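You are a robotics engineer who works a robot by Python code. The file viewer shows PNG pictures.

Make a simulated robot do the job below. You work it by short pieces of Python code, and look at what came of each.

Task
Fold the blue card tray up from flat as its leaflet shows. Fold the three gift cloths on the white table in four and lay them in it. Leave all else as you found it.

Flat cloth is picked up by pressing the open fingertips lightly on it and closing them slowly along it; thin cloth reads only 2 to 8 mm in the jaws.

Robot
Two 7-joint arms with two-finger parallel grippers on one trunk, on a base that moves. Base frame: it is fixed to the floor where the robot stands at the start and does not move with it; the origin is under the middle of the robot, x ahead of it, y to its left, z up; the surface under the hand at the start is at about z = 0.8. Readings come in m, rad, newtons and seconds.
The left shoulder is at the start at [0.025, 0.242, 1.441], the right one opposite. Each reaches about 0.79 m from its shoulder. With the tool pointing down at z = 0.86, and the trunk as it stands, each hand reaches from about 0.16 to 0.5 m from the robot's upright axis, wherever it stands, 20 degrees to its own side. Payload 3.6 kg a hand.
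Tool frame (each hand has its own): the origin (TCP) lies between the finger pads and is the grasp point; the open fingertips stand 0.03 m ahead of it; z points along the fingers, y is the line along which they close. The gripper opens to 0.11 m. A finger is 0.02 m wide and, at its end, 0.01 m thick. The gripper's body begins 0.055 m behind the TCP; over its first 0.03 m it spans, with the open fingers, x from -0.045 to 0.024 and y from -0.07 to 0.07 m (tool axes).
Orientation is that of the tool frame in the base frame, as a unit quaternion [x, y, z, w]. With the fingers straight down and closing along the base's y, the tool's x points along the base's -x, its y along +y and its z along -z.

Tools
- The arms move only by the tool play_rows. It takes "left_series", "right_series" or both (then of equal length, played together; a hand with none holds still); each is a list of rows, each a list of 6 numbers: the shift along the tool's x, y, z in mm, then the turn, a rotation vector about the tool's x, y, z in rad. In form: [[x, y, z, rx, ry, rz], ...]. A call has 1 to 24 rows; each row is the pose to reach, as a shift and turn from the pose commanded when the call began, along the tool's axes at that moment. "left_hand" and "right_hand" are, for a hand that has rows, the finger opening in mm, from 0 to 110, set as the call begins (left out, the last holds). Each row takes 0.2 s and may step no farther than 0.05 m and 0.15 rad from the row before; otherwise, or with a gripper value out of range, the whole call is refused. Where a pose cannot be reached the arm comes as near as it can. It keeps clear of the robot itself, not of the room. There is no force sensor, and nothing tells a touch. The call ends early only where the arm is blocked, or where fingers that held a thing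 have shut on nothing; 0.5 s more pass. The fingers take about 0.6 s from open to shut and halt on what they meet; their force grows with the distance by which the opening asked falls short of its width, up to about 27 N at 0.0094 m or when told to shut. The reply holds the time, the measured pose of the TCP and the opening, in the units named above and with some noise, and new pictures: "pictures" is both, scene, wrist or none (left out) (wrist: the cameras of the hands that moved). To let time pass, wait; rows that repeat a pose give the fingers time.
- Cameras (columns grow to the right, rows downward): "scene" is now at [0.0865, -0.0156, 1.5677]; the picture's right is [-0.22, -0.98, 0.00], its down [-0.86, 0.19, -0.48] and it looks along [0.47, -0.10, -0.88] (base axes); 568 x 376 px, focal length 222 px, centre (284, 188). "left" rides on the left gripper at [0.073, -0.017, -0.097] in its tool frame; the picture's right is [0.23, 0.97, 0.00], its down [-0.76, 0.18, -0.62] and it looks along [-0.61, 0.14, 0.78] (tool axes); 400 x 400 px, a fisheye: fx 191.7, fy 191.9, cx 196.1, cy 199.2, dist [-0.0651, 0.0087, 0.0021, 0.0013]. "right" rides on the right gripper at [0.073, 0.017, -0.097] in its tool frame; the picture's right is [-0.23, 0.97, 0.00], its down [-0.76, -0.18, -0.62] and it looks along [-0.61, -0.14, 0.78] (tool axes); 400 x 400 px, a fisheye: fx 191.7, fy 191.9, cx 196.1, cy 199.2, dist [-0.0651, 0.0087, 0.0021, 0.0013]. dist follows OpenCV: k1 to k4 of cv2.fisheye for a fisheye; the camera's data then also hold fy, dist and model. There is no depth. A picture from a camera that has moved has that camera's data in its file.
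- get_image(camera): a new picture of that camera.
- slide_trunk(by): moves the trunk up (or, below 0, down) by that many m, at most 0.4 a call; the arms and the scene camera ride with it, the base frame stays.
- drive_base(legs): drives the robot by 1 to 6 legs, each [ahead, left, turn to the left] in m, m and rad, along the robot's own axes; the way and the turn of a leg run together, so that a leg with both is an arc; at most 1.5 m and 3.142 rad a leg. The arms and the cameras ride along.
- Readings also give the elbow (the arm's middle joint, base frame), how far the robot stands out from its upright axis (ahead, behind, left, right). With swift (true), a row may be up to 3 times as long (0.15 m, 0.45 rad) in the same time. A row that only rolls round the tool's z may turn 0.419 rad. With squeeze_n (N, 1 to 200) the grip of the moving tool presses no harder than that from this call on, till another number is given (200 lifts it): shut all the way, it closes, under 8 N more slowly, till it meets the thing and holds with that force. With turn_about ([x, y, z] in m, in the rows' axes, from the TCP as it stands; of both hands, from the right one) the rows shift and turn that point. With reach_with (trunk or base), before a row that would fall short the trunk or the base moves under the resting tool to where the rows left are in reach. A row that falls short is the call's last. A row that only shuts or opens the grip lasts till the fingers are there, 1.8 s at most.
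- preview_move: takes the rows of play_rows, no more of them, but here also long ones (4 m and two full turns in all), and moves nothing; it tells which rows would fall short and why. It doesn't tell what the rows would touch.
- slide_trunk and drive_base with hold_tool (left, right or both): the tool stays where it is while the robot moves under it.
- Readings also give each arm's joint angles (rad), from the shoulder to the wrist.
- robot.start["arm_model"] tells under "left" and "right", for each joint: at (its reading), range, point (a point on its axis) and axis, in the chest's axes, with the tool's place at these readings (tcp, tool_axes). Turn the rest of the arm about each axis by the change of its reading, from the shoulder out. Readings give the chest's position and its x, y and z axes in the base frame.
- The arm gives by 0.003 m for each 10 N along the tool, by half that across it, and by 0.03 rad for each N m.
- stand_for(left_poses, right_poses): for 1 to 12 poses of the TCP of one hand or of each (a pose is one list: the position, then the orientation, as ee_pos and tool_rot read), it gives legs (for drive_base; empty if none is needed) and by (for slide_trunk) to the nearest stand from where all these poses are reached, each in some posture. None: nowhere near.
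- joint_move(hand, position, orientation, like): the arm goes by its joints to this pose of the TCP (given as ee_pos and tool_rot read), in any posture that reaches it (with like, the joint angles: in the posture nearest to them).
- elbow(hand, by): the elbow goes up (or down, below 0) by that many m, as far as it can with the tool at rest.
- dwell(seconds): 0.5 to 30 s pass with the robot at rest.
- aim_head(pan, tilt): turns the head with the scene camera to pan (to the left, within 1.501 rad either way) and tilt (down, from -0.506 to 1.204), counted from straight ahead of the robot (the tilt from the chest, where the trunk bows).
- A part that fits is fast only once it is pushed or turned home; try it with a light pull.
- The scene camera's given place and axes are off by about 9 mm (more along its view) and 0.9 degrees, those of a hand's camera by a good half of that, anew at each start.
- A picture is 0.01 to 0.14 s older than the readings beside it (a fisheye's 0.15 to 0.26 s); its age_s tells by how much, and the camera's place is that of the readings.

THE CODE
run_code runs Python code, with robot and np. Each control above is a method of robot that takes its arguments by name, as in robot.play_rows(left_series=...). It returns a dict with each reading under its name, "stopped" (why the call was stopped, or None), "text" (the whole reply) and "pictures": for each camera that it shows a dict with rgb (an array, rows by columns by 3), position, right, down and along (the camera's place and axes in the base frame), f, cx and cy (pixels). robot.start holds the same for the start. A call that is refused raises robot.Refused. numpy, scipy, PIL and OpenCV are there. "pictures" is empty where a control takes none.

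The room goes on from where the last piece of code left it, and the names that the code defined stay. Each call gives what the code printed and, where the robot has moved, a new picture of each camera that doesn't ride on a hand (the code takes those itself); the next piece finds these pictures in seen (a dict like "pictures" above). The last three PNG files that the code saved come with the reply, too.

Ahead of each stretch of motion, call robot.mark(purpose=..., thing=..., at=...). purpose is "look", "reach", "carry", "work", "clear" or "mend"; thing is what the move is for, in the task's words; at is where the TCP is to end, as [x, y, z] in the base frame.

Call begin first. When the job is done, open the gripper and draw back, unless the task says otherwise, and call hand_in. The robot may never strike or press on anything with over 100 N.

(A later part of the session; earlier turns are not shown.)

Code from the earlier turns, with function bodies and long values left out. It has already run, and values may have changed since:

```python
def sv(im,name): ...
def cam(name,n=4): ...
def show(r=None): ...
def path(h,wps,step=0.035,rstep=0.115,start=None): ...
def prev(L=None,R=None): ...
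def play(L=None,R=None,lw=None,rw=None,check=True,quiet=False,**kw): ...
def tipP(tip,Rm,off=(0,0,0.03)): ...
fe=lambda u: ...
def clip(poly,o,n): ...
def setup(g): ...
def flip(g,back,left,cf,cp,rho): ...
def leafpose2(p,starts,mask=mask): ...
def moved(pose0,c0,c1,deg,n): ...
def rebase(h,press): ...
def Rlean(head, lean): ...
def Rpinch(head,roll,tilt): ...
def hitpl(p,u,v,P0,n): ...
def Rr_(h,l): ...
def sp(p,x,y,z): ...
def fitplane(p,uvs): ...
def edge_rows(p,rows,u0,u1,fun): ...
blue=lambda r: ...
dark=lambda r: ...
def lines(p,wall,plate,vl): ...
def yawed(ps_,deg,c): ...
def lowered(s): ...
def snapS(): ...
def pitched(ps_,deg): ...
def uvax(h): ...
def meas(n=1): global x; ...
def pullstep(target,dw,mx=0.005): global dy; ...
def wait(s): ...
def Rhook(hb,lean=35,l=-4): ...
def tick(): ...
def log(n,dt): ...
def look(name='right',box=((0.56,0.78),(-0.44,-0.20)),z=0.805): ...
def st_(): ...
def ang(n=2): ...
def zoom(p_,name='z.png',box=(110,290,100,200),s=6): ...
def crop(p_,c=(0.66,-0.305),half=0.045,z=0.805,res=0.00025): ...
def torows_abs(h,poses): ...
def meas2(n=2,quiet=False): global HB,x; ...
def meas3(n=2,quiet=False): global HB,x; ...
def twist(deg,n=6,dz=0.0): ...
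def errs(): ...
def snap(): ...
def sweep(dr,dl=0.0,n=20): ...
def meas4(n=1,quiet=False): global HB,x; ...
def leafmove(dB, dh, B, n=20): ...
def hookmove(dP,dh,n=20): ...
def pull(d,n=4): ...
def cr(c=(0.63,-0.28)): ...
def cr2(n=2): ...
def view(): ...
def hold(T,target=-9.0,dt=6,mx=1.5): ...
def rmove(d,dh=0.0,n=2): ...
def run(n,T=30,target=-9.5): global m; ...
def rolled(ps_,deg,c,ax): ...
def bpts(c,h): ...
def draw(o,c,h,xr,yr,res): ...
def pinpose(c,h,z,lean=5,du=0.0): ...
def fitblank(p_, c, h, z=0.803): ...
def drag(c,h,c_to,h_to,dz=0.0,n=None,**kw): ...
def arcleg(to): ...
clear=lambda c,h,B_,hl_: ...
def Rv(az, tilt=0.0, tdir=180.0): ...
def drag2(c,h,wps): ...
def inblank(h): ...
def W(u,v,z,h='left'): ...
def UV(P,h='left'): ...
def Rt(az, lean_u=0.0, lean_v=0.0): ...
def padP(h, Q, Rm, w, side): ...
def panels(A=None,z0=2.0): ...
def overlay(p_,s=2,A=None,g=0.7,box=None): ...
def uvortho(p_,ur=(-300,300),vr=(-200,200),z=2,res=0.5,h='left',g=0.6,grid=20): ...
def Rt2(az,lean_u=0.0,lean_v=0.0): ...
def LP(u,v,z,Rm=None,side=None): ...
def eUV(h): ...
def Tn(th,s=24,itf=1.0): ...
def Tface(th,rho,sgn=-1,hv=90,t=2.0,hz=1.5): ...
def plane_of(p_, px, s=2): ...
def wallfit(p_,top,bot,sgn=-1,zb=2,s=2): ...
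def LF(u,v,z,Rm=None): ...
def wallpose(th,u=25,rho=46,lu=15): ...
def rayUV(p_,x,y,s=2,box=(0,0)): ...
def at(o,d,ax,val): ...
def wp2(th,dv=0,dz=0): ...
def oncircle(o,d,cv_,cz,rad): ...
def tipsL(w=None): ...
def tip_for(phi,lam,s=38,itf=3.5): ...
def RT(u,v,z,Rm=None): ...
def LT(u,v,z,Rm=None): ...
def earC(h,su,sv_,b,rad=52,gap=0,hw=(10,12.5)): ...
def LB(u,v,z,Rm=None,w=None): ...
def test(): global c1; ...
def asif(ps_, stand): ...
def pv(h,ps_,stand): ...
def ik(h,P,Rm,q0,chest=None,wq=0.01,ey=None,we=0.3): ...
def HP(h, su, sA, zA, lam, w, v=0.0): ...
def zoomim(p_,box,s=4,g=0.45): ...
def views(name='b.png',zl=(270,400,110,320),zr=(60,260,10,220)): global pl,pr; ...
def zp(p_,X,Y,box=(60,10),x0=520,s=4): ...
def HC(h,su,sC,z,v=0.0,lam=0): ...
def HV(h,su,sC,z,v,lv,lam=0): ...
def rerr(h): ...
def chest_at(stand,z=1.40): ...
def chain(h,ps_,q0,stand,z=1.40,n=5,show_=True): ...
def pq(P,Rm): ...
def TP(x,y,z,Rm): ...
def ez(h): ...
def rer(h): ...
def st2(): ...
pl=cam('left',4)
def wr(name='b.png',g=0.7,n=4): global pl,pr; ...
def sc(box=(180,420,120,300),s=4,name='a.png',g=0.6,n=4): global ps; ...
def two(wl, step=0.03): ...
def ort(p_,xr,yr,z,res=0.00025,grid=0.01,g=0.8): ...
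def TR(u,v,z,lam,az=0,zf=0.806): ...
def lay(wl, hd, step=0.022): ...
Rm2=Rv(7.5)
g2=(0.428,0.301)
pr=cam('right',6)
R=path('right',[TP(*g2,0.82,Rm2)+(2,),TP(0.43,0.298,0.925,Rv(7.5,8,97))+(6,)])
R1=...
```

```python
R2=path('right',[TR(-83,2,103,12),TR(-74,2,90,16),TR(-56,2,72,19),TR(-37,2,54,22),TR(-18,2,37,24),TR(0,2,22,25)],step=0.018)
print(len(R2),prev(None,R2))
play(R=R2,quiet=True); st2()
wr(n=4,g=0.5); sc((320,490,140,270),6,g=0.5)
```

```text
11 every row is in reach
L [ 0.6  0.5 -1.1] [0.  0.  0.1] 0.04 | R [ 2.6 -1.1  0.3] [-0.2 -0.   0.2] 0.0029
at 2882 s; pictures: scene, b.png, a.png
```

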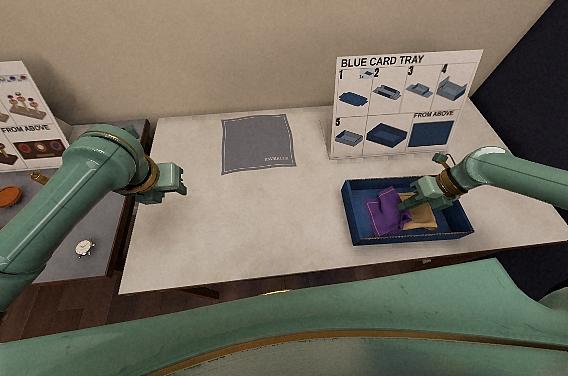

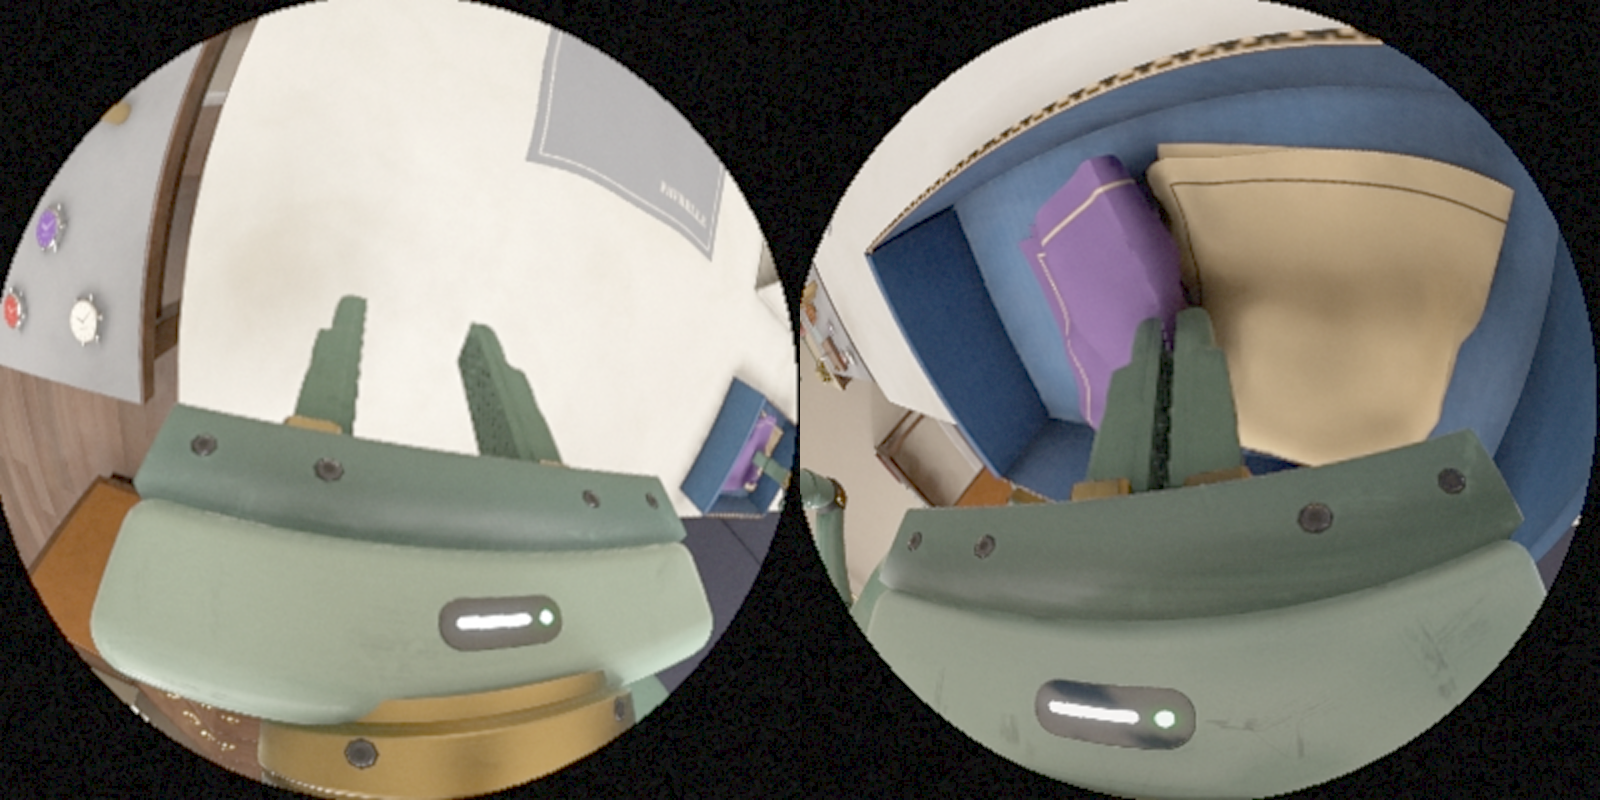

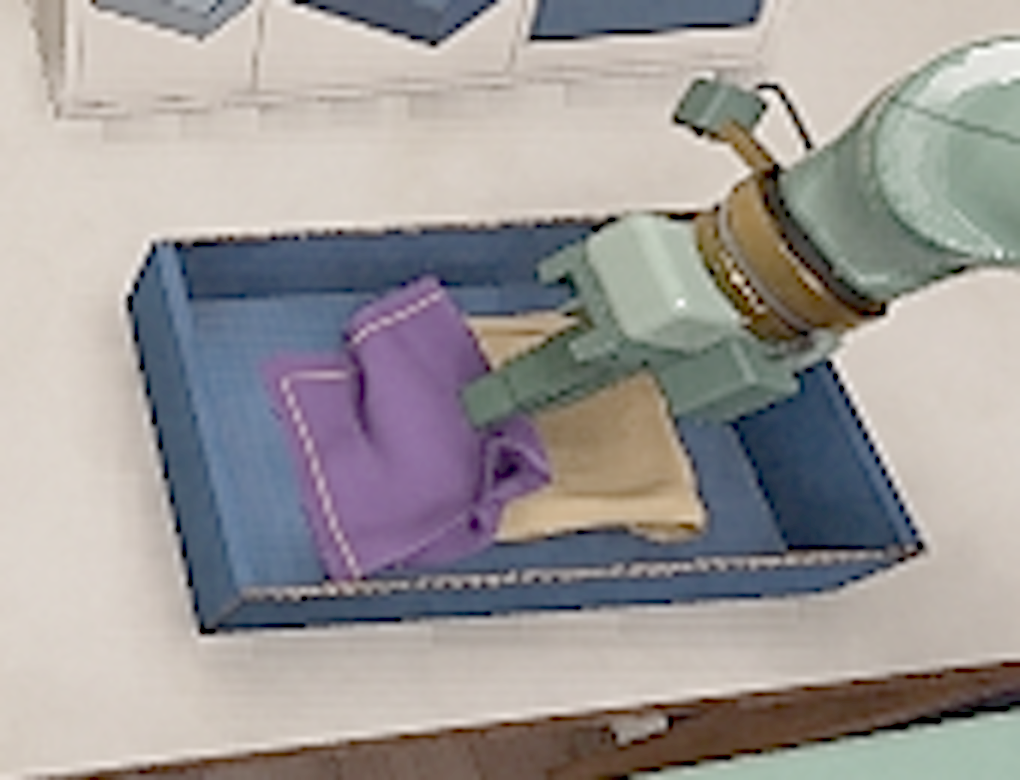

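```python
wr(n=10,g=0.5); ps=cam('scene',16)
sv(zoomim(ps,(350,430,175,245),13,0.6),'a.png')
sv(np.hstack([zoomim(pr,(90,230,60,240),5,0.6),zoomim(pl,(345,400,190,265),12,0.6)]),'b.png')
sv(np.hstack([ort(ps,(0.33,0.56),(-0.16,0.08),0.812,0.0003,g=0.5),ort(pr,(0.33,0.56),(-0.16,0.08),0.812,0.0003,g=0.6)]),'c.png')
```

```text
at 2882 s; pictures: a.png, b.png, c.png
```

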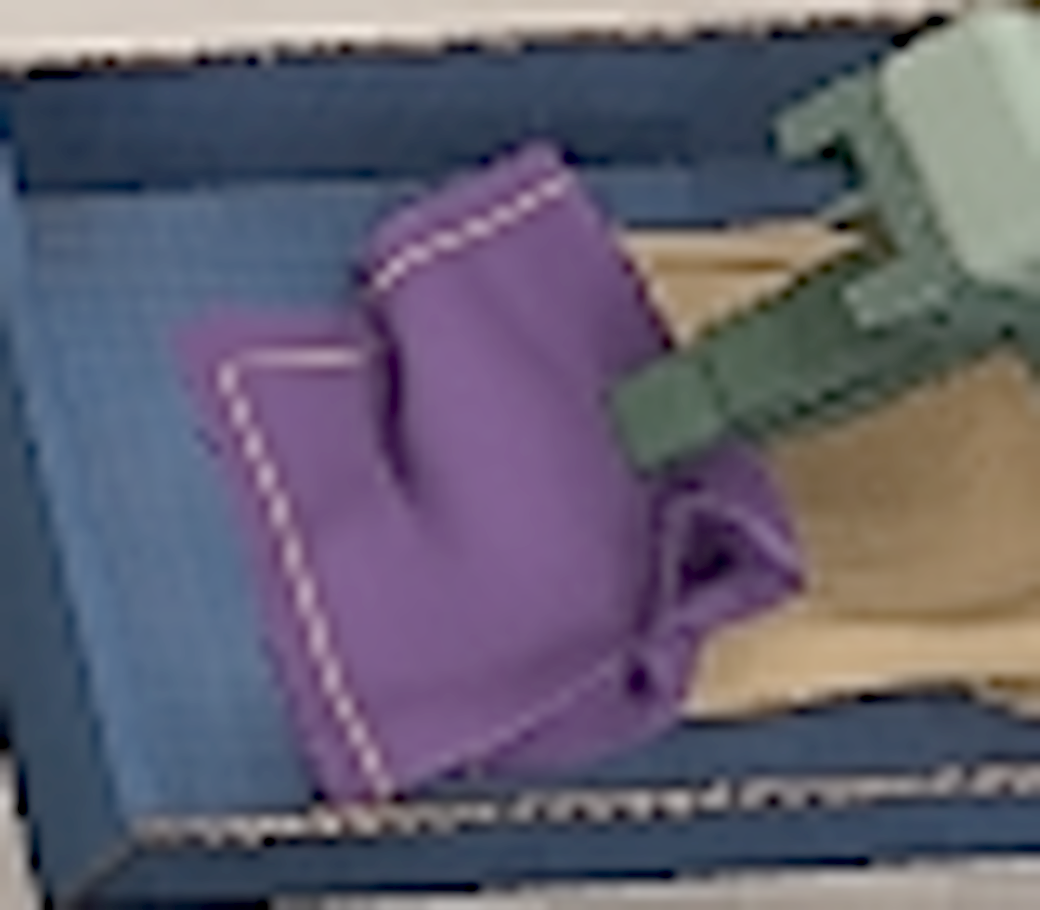

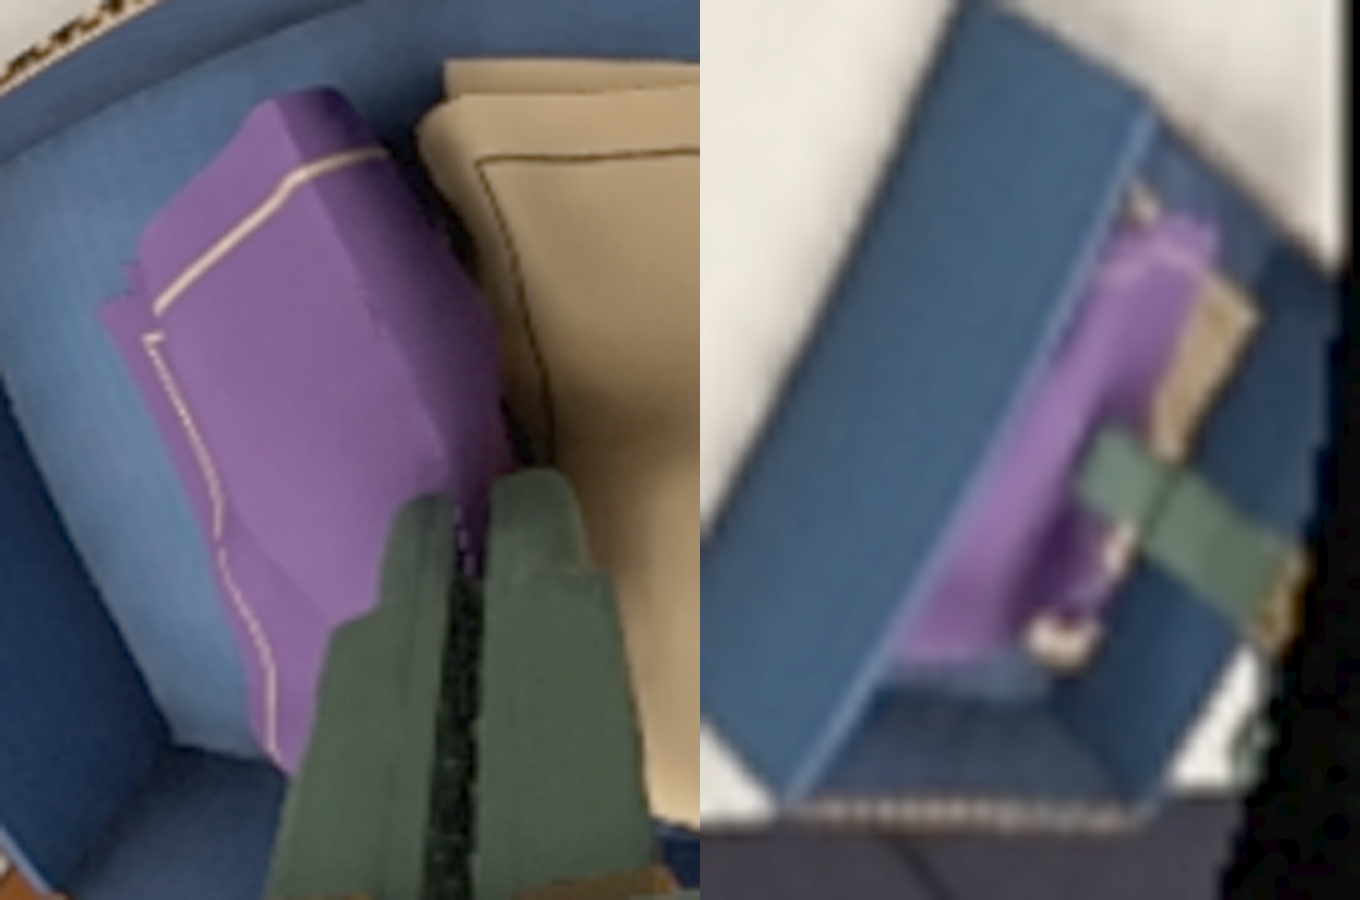

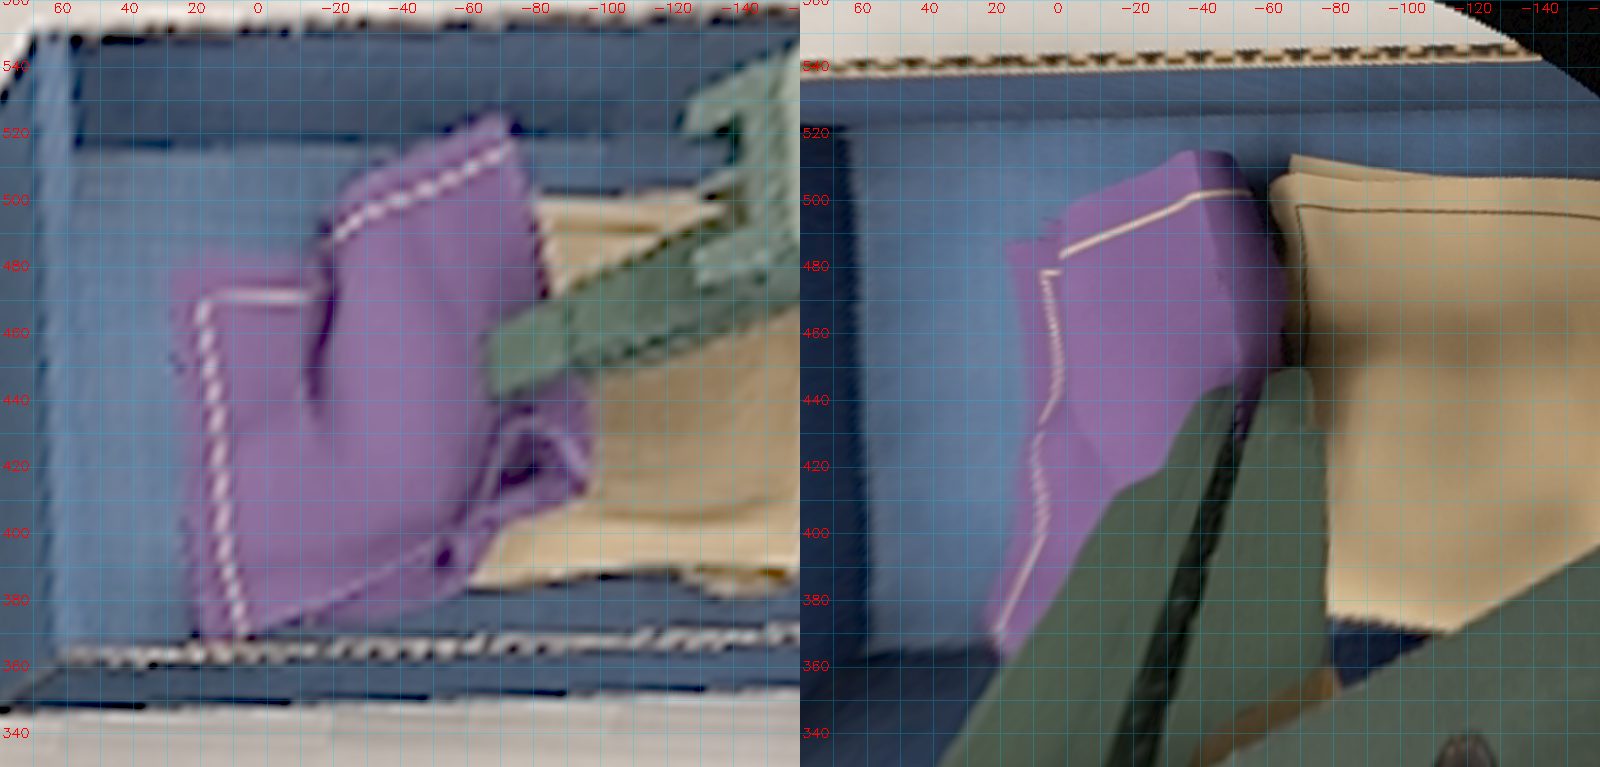

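```python
R=path('right',[TR(-5,3,45,20),TR(-30,5,85,10),TR(-60,6,115,3),TR(-85,6,120,0)],step=0.022)
robot.mark(purpose='mend',thing='purple gift cloth',at=R[-1][0].tolist())
play(R=R,quiet=True); st2()
wr(n=4,g=0.5); sc((320,490,140,270),6,g=0.5)
```

```text
L [ 0.7  0.6 -1.1] [0.  0.  0.1] 0.04 | R [ 2.8 -0.3 -0.3] [-0.1  0.1  0.1] 0.0029
at 2886 s; pictures: scene, b.png, a.png
```

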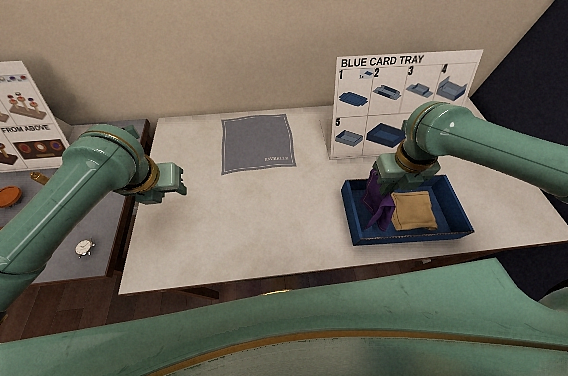

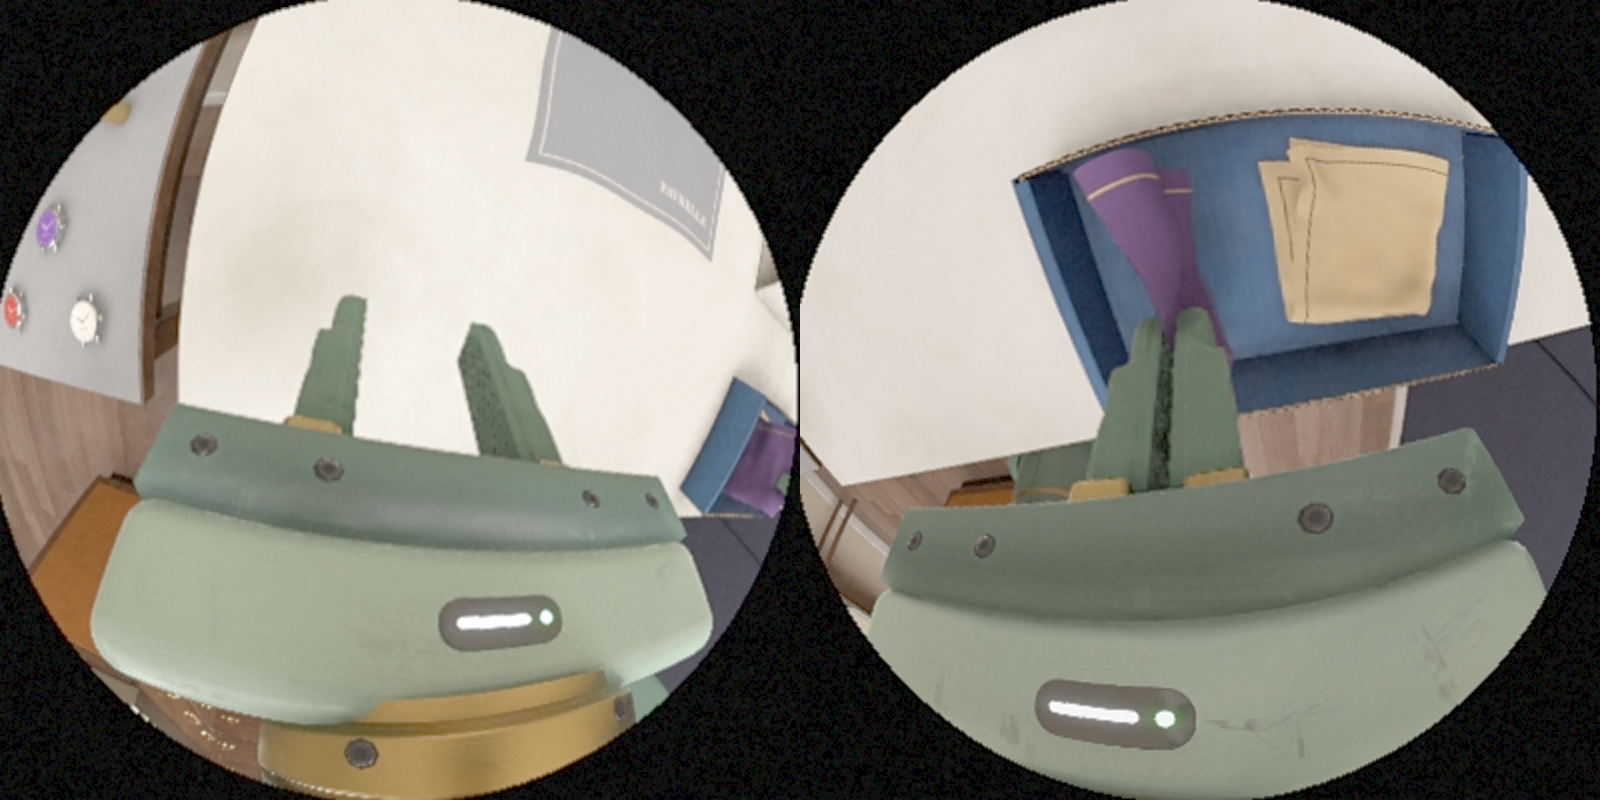

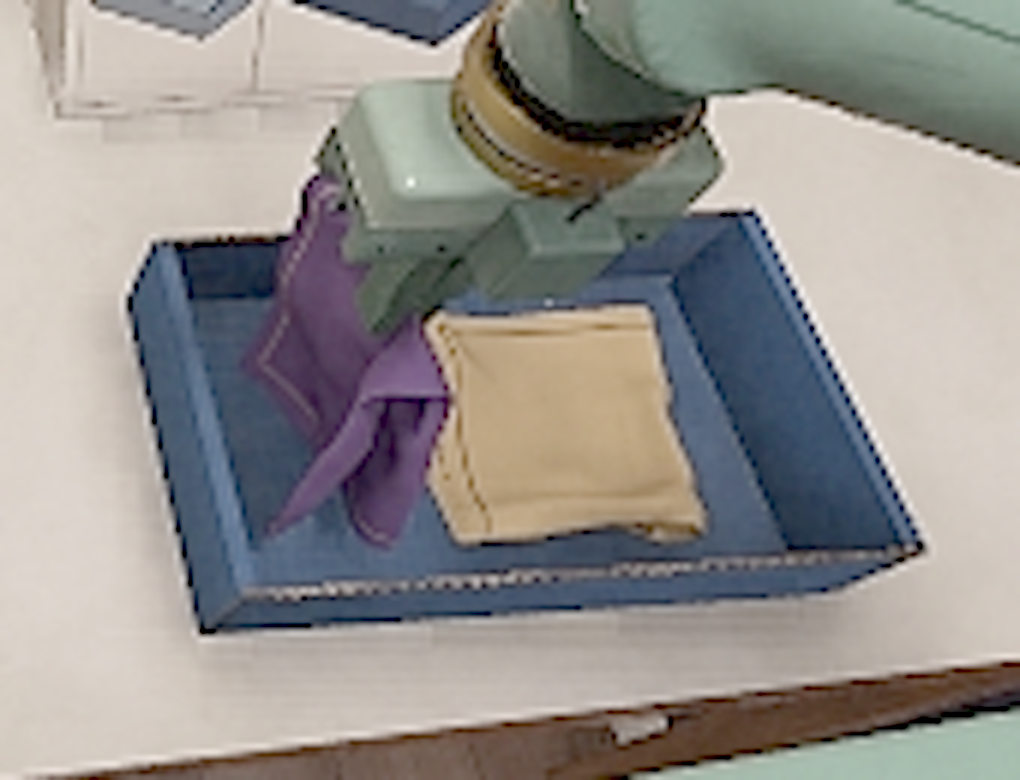

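```python
R=path('right',[TR(-110,6,112,0,-13)+(3,),TR(-104,6,98,2,-13),TR(-82,6,84,6,-13),TR(-60,6,66,11,-12),TR(-38,5,48,16,-11),TR(-16,4,32,21,-10),TR(6,3,21,25,-9)],step=0.018)
print(len(R),prev(None,R))
robot.mark(purpose='carry',thing='purple gift cloth',at=R[-1][0].tolist())
play(R=R,quiet=True); st2()
wr(n=6,g=0.5); ps=cam('scene',12)
sv(zoomim(ps,(345,435,175,245),12,0.6),'a.png')
sv(np.hstack([ort(ps,(0.33,0.56),(-0.16,0.08),0.812,0.0003,g=0.5),ort(pr,(0.33,0.56),(-0.16,0.08),0.812,0.0003,g=0.6)]),'c.png')
```

```text
14 every row is in reach
L [ 0.6  0.6 -1.1] [0.  0.  0.1] 0.04 | R [ 2.7 -0.9 -0.2] [-0.   0.1  0.3] 0.0027
at 2889 s; pictures: scene, b.png, a.png, c.png
```

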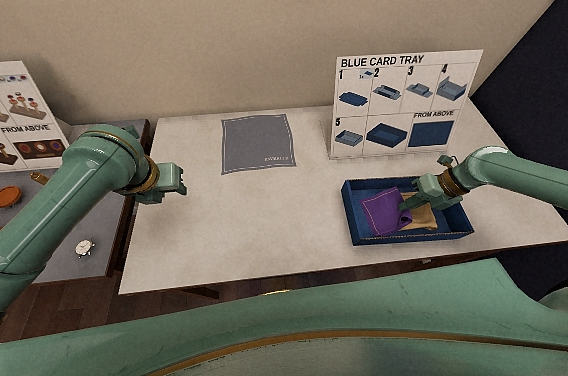

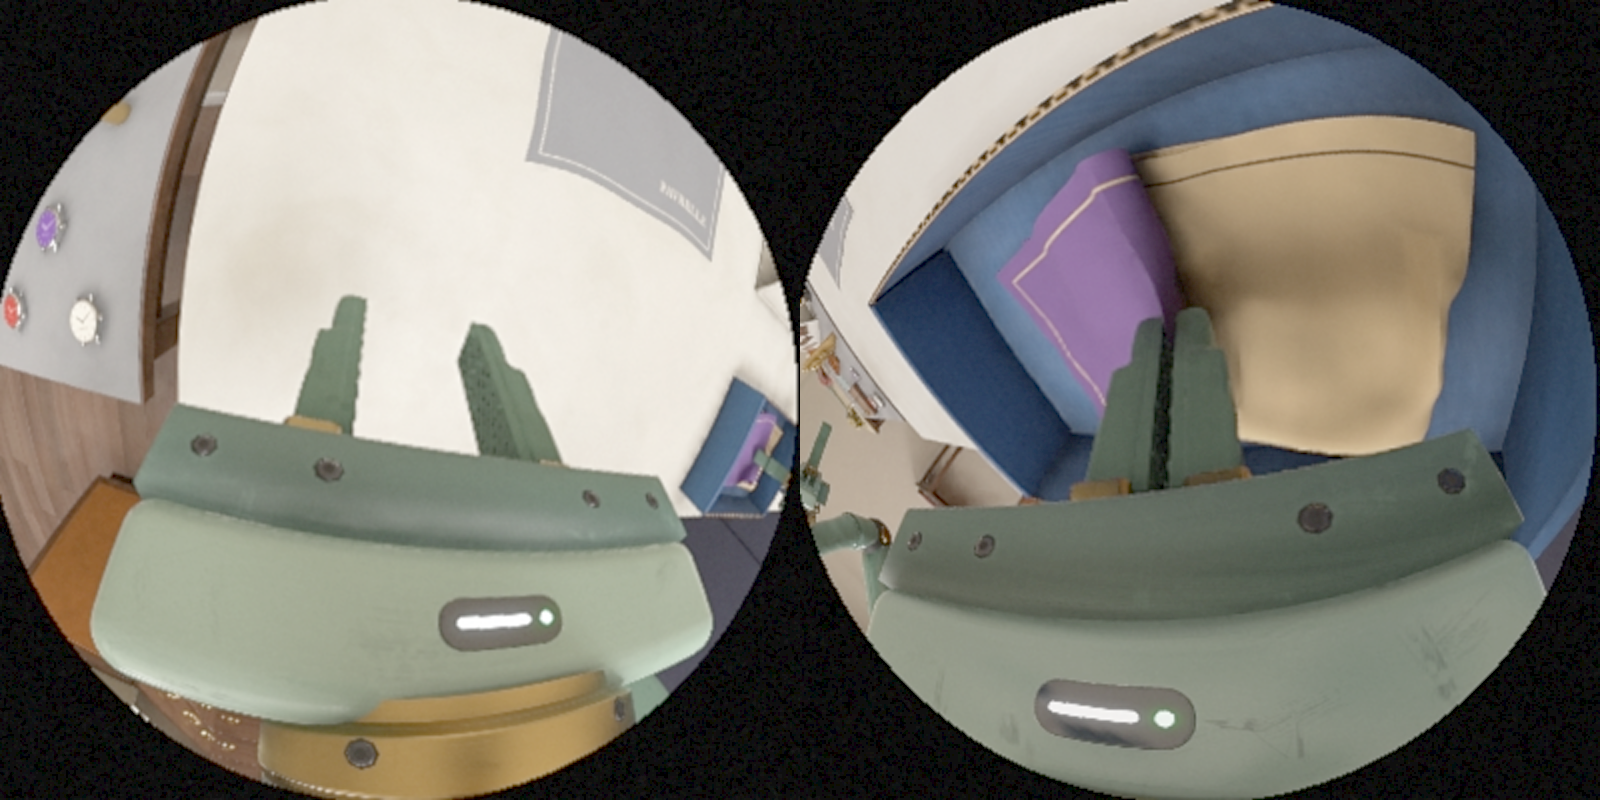

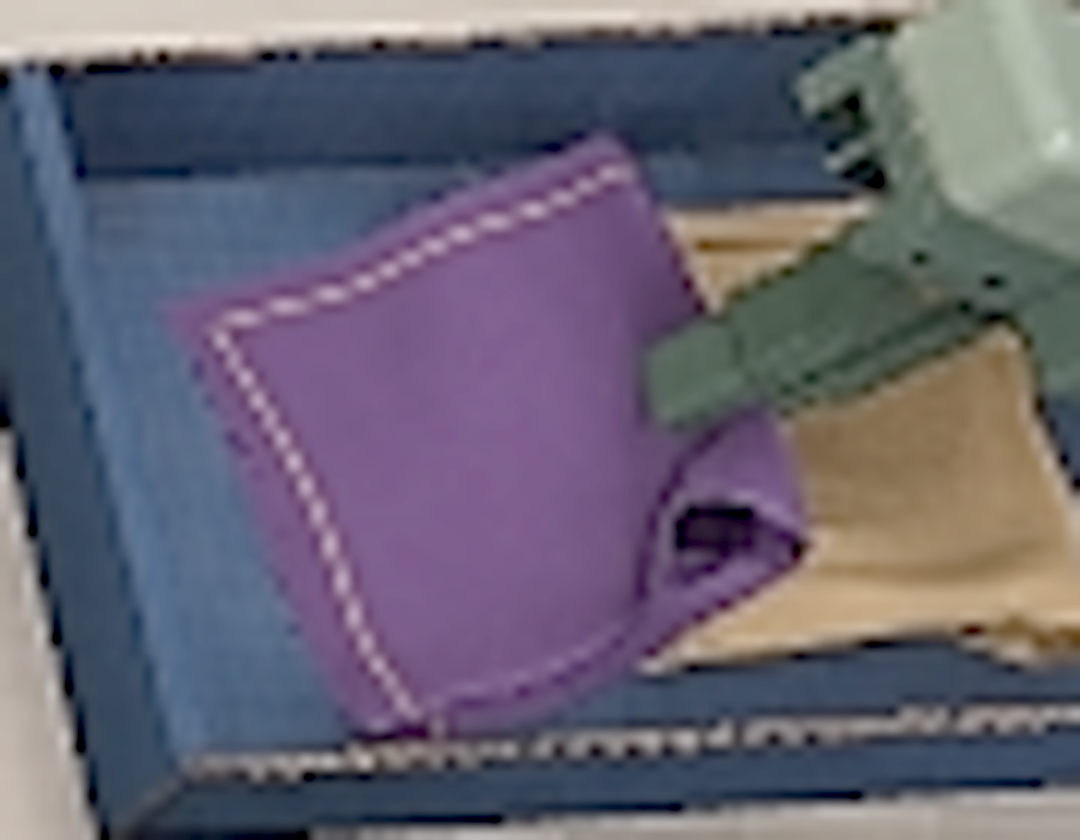

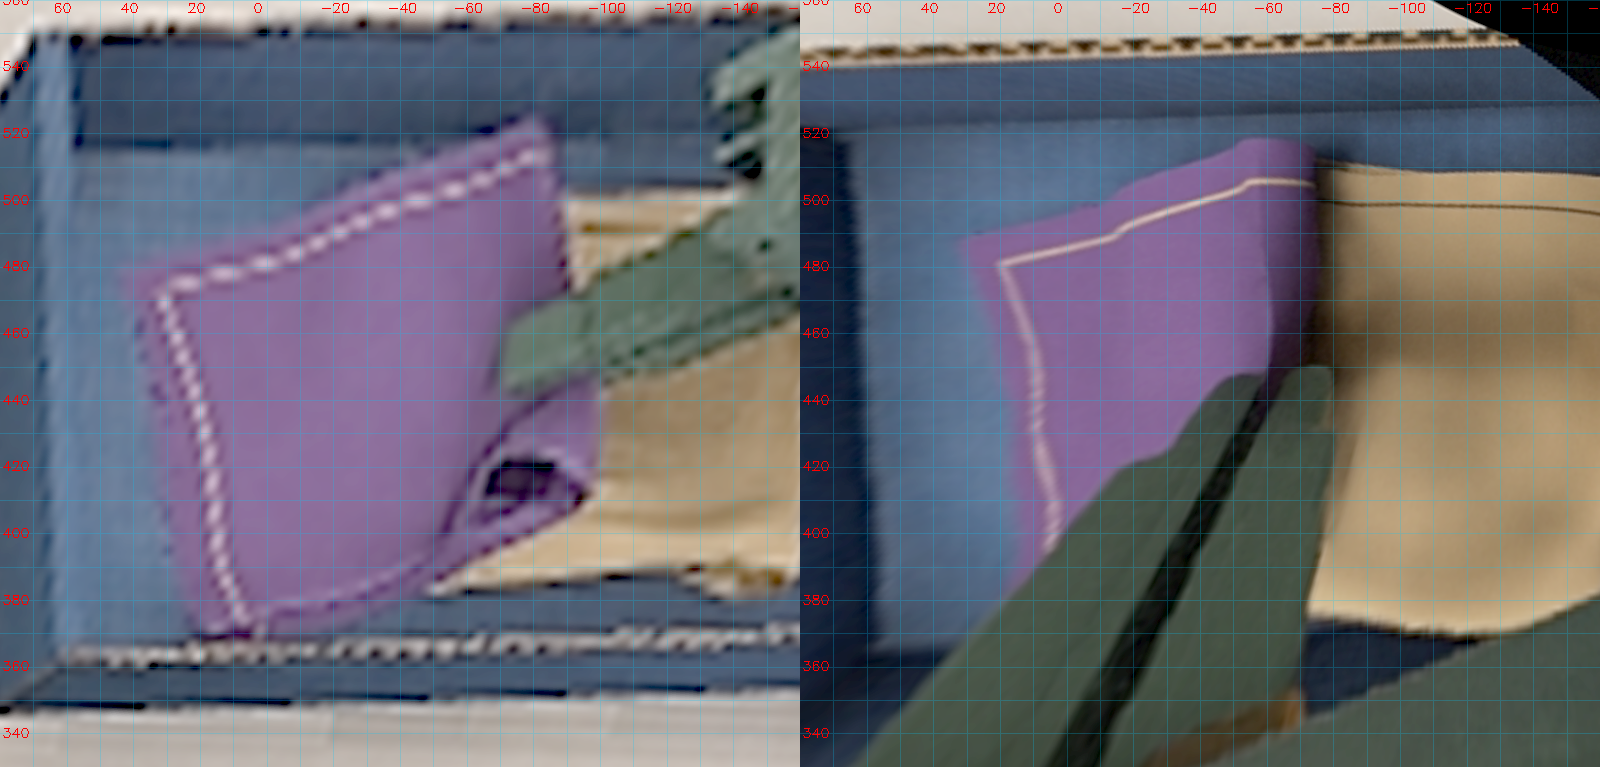

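```python
R=path('right',[TR(6,3,21,25,-9)+(2,),TR(24,1,29,25,-9),TR(40,0,55,18,-6),TR(20,0,100,5,0),TR(-20,0,120,0,0)],step=0.03)
robot.mark(purpose='clear',thing='purple gift cloth',at=R[-1][0].tolist())
play(R=R,rw=24,quiet=True); st2()
wr(n=6,g=0.5); ps=cam('scene',12)
sv(zoomim(ps,(335,480,165,255),7,0.6),'a.png')
sv(ort(pr,(0.33,0.56),(-0.22,0.08),0.812,0.0003,g=0.6),'c.png')
```

```text
L [ 0.8  0.7 -1.1] [0.  0.  0.1] 0.04 | R [ 1.8 -0.4  0.2] [-0.   0.2 -0.1] 0.0238
at 2893 s; pictures: scene, b.png, a.png, c.png
```

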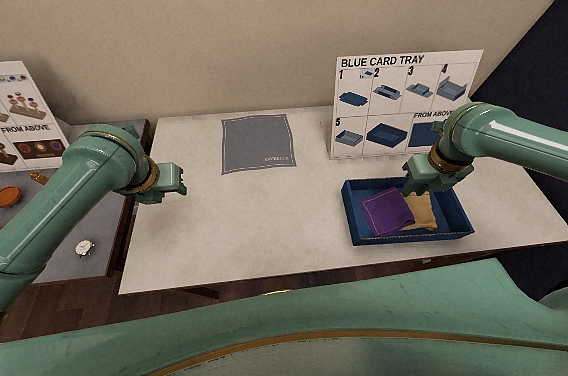

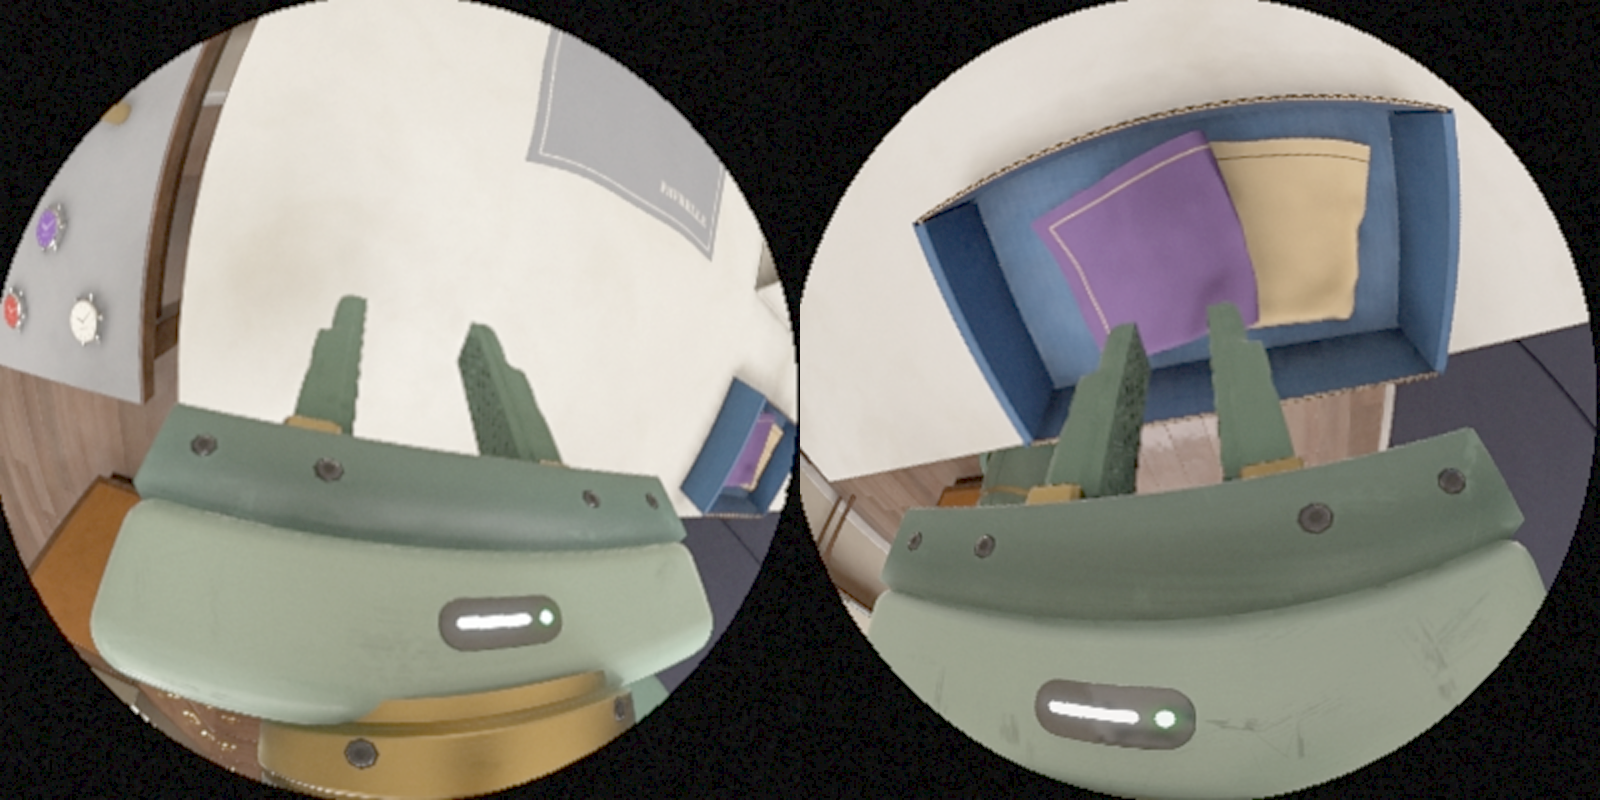

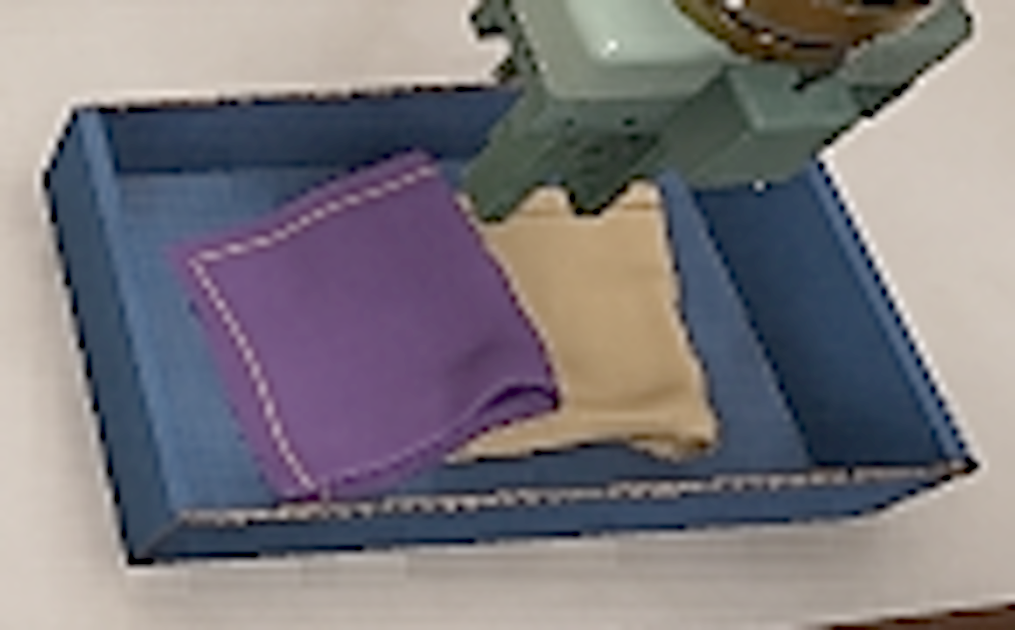

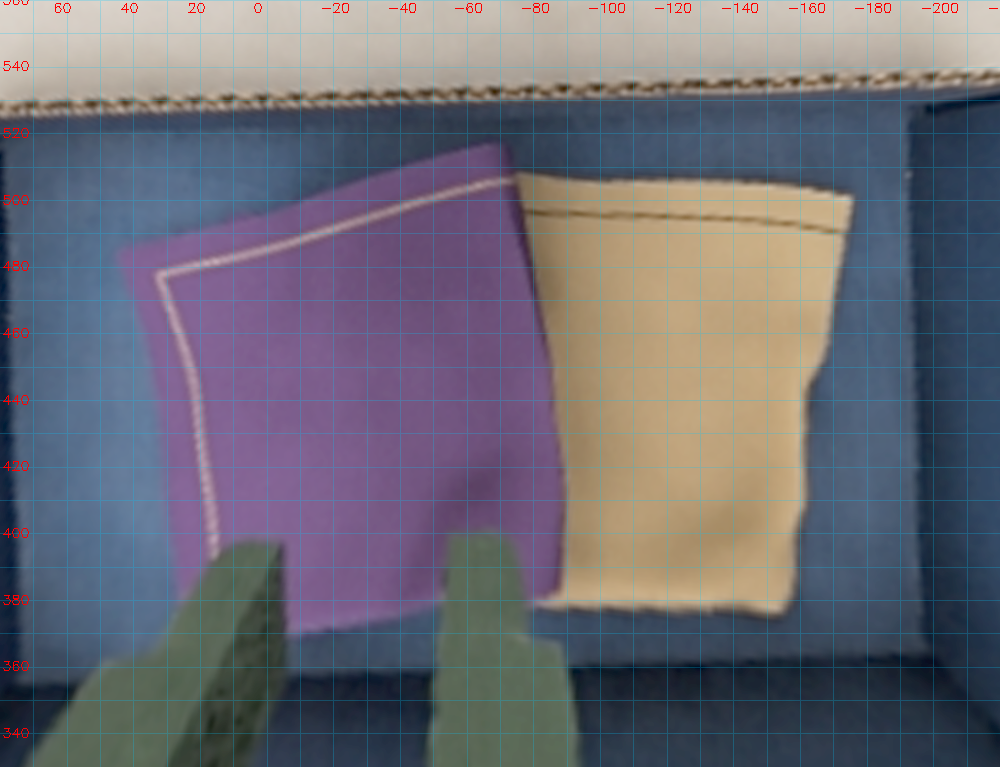

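```python
def CP(x,y,z,lean,az=6):
    # pose whose lower tip edge is at (x,y,z); body leaned toward the robot
    Rm=Rv(az,lean,180+az); return (tipP([x,y,z],Rm,(-0.01,0,0.03)),Rm)
L=path('left',[CP(0.60,0.37,0.87,30),CP(0.628,0.338,0.812,30)+(3,)],step=0.04)
R=path('right',[TP(0.45,0.03,0.96,Rv(-50)),TP(0.45,0.10,0.95,Rv(-84))],step=0.04,rstep=0.14)
print(len(L),len(R),prev(L,R))
robot.mark(purpose='reach',thing='grey gift cloth',at=L[-1][0].tolist())
play(L=L,R=R,lw=100,rw=40,quiet=True); st2(); show()
wr(n=6,g=0.7)
sv(ort(pl,(0.56,0.88),(0.18,0.52),0.801,0.0004),'c.png')
```

```text
9 12 every row is in reach
L [ 1.1  0.7 -0.5] [-0.  -0.1 -0.1] 0.0995 | R [ 1.7 -0.9 -0.5] [-0.2  0.2  0.3] 0.0398
left [0.6228 0.338  0.8425] err mm [ 1.1  0.7 -0.5] rot err [-0.001 -0.001 -0.001] w 0.0995 elbow [0.3119, 0.5138, 1.0591] q [0.808, -0.019, -1.093, 1.044, 0.585, -1.363, -1.768]
right [0.4517 0.0991 0.9795] err mm [ 1.7 -0.9 -0.5] rot err [-0.003  0.003  0.006] w 0.0398 elbow [0.3419, -0.1661, 1.141] q [0.876, 0.894, -1.073, 2.192, 1.855, -2.133, 0.325]
t 2895.5 stopped None base [0.0738, 0.2705, 0.122] out [0.58, 0.32, 0.3, 0.54] chest [0.1016, 0.2763, 1.2824]
at 2895 s; pictures: scene, b.png, c.png
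```

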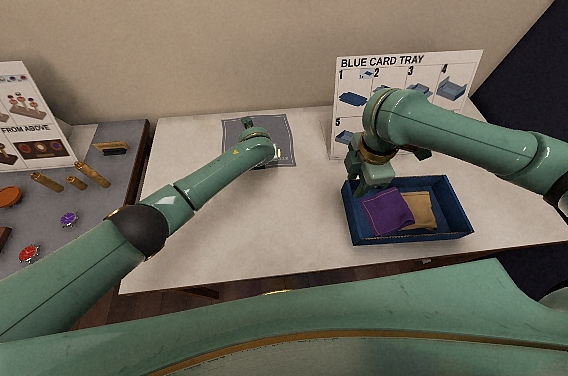

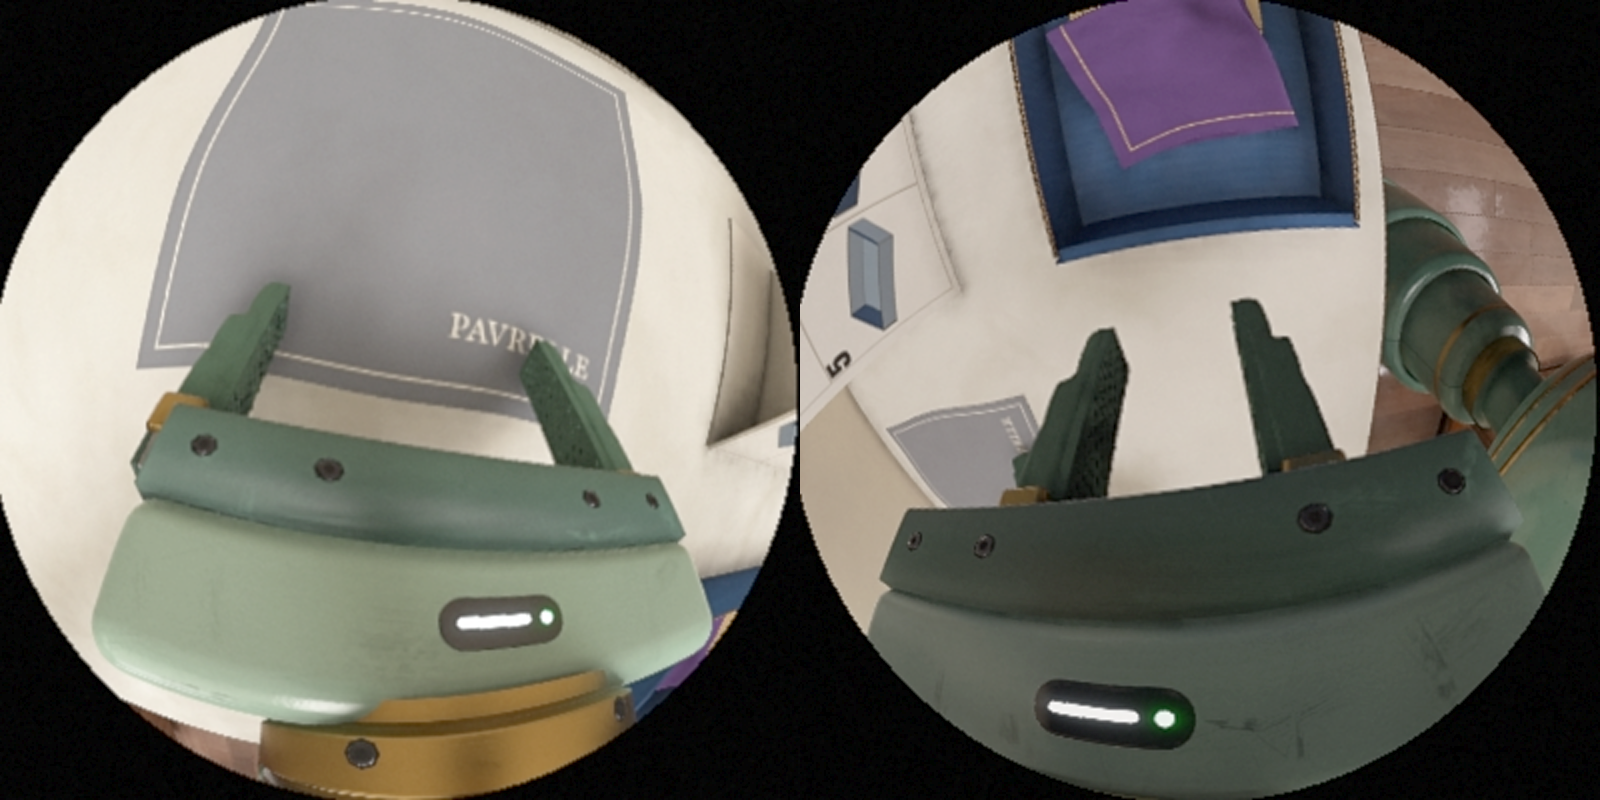

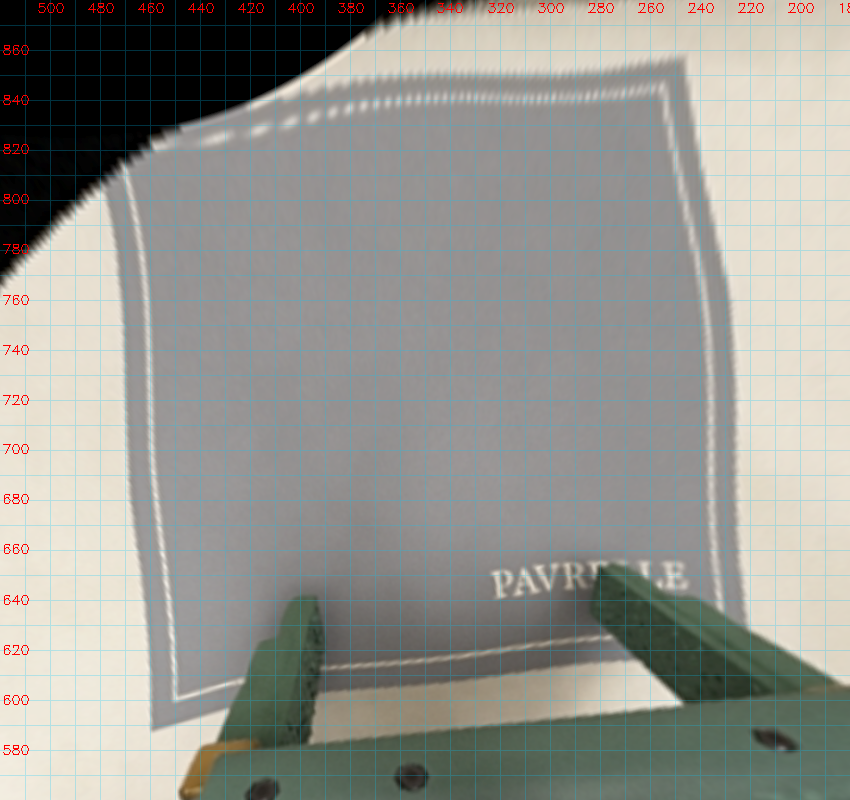

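```python
play(L=path('left',[CP(0.628,0.338,0.804,30),CP(0.628,0.338,0.7975,30)+(2,)]),quiet=True); st2()
sv(zoomim(pr,(105,265,0,110),6,0.6),'a.png')
```

```text
L [1.1 0.2 2.3] [-0.3 -0.3 -0. ] 0.0994 | R [ 1.3 -0.8  0.1] [-0.1  0.2  0.3] 0.0398
at 2896 s; pictures: scene, a.png
```

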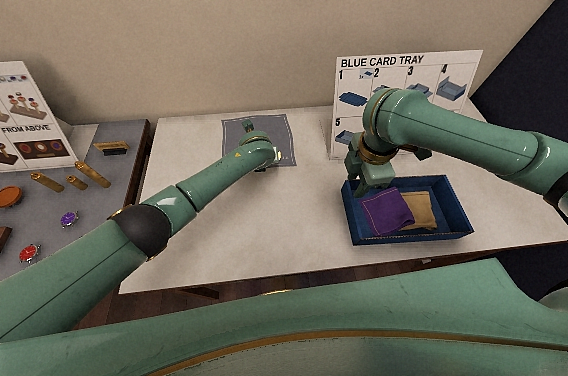

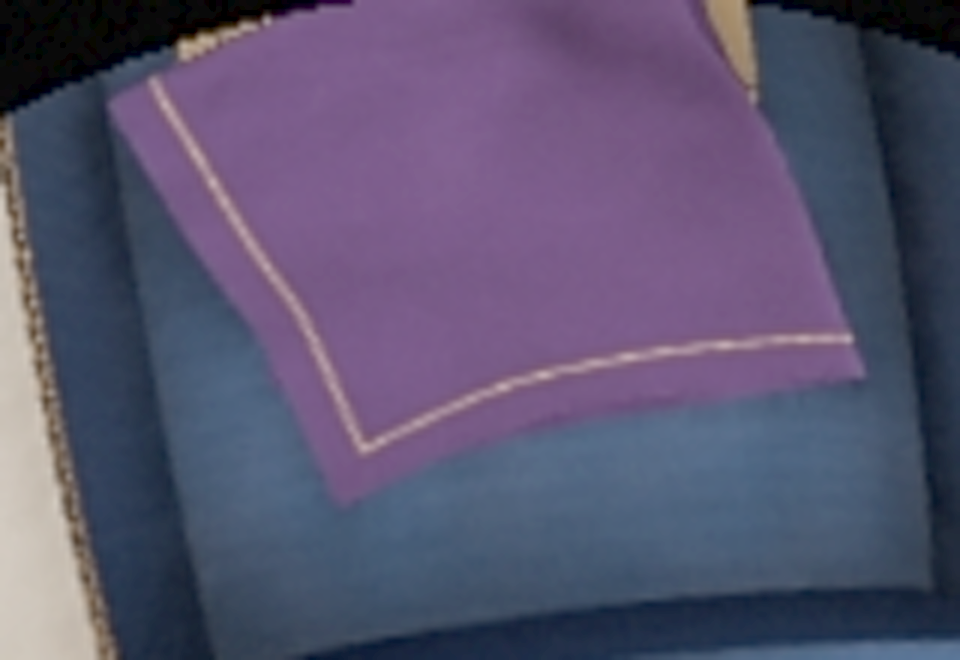

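```python
L=path('left',[CP(0.618,0.337,0.7975,30),CP(0.53,0.328,0.7975,23)],step=0.018)
robot.mark(purpose='carry',thing='grey gift cloth',at=CP(0.345,0.308,0.7975,6)[0].tolist())
play(L=L,quiet=True); st2()
pl=cam('left',3)
sv(ort(pl,(0.46,0.80),(0.16,0.50),0.801,0.0005),'c.png')
```

```text
L [ 1.7 -0.4  2.9] [-0.2 -0.6 -0.1] 0.0995 | R [ 1.6 -0.9 -0.1] [-0.1  0.2  0.3] 0.0398
at 2898 s; pictures: scene, c.png
```

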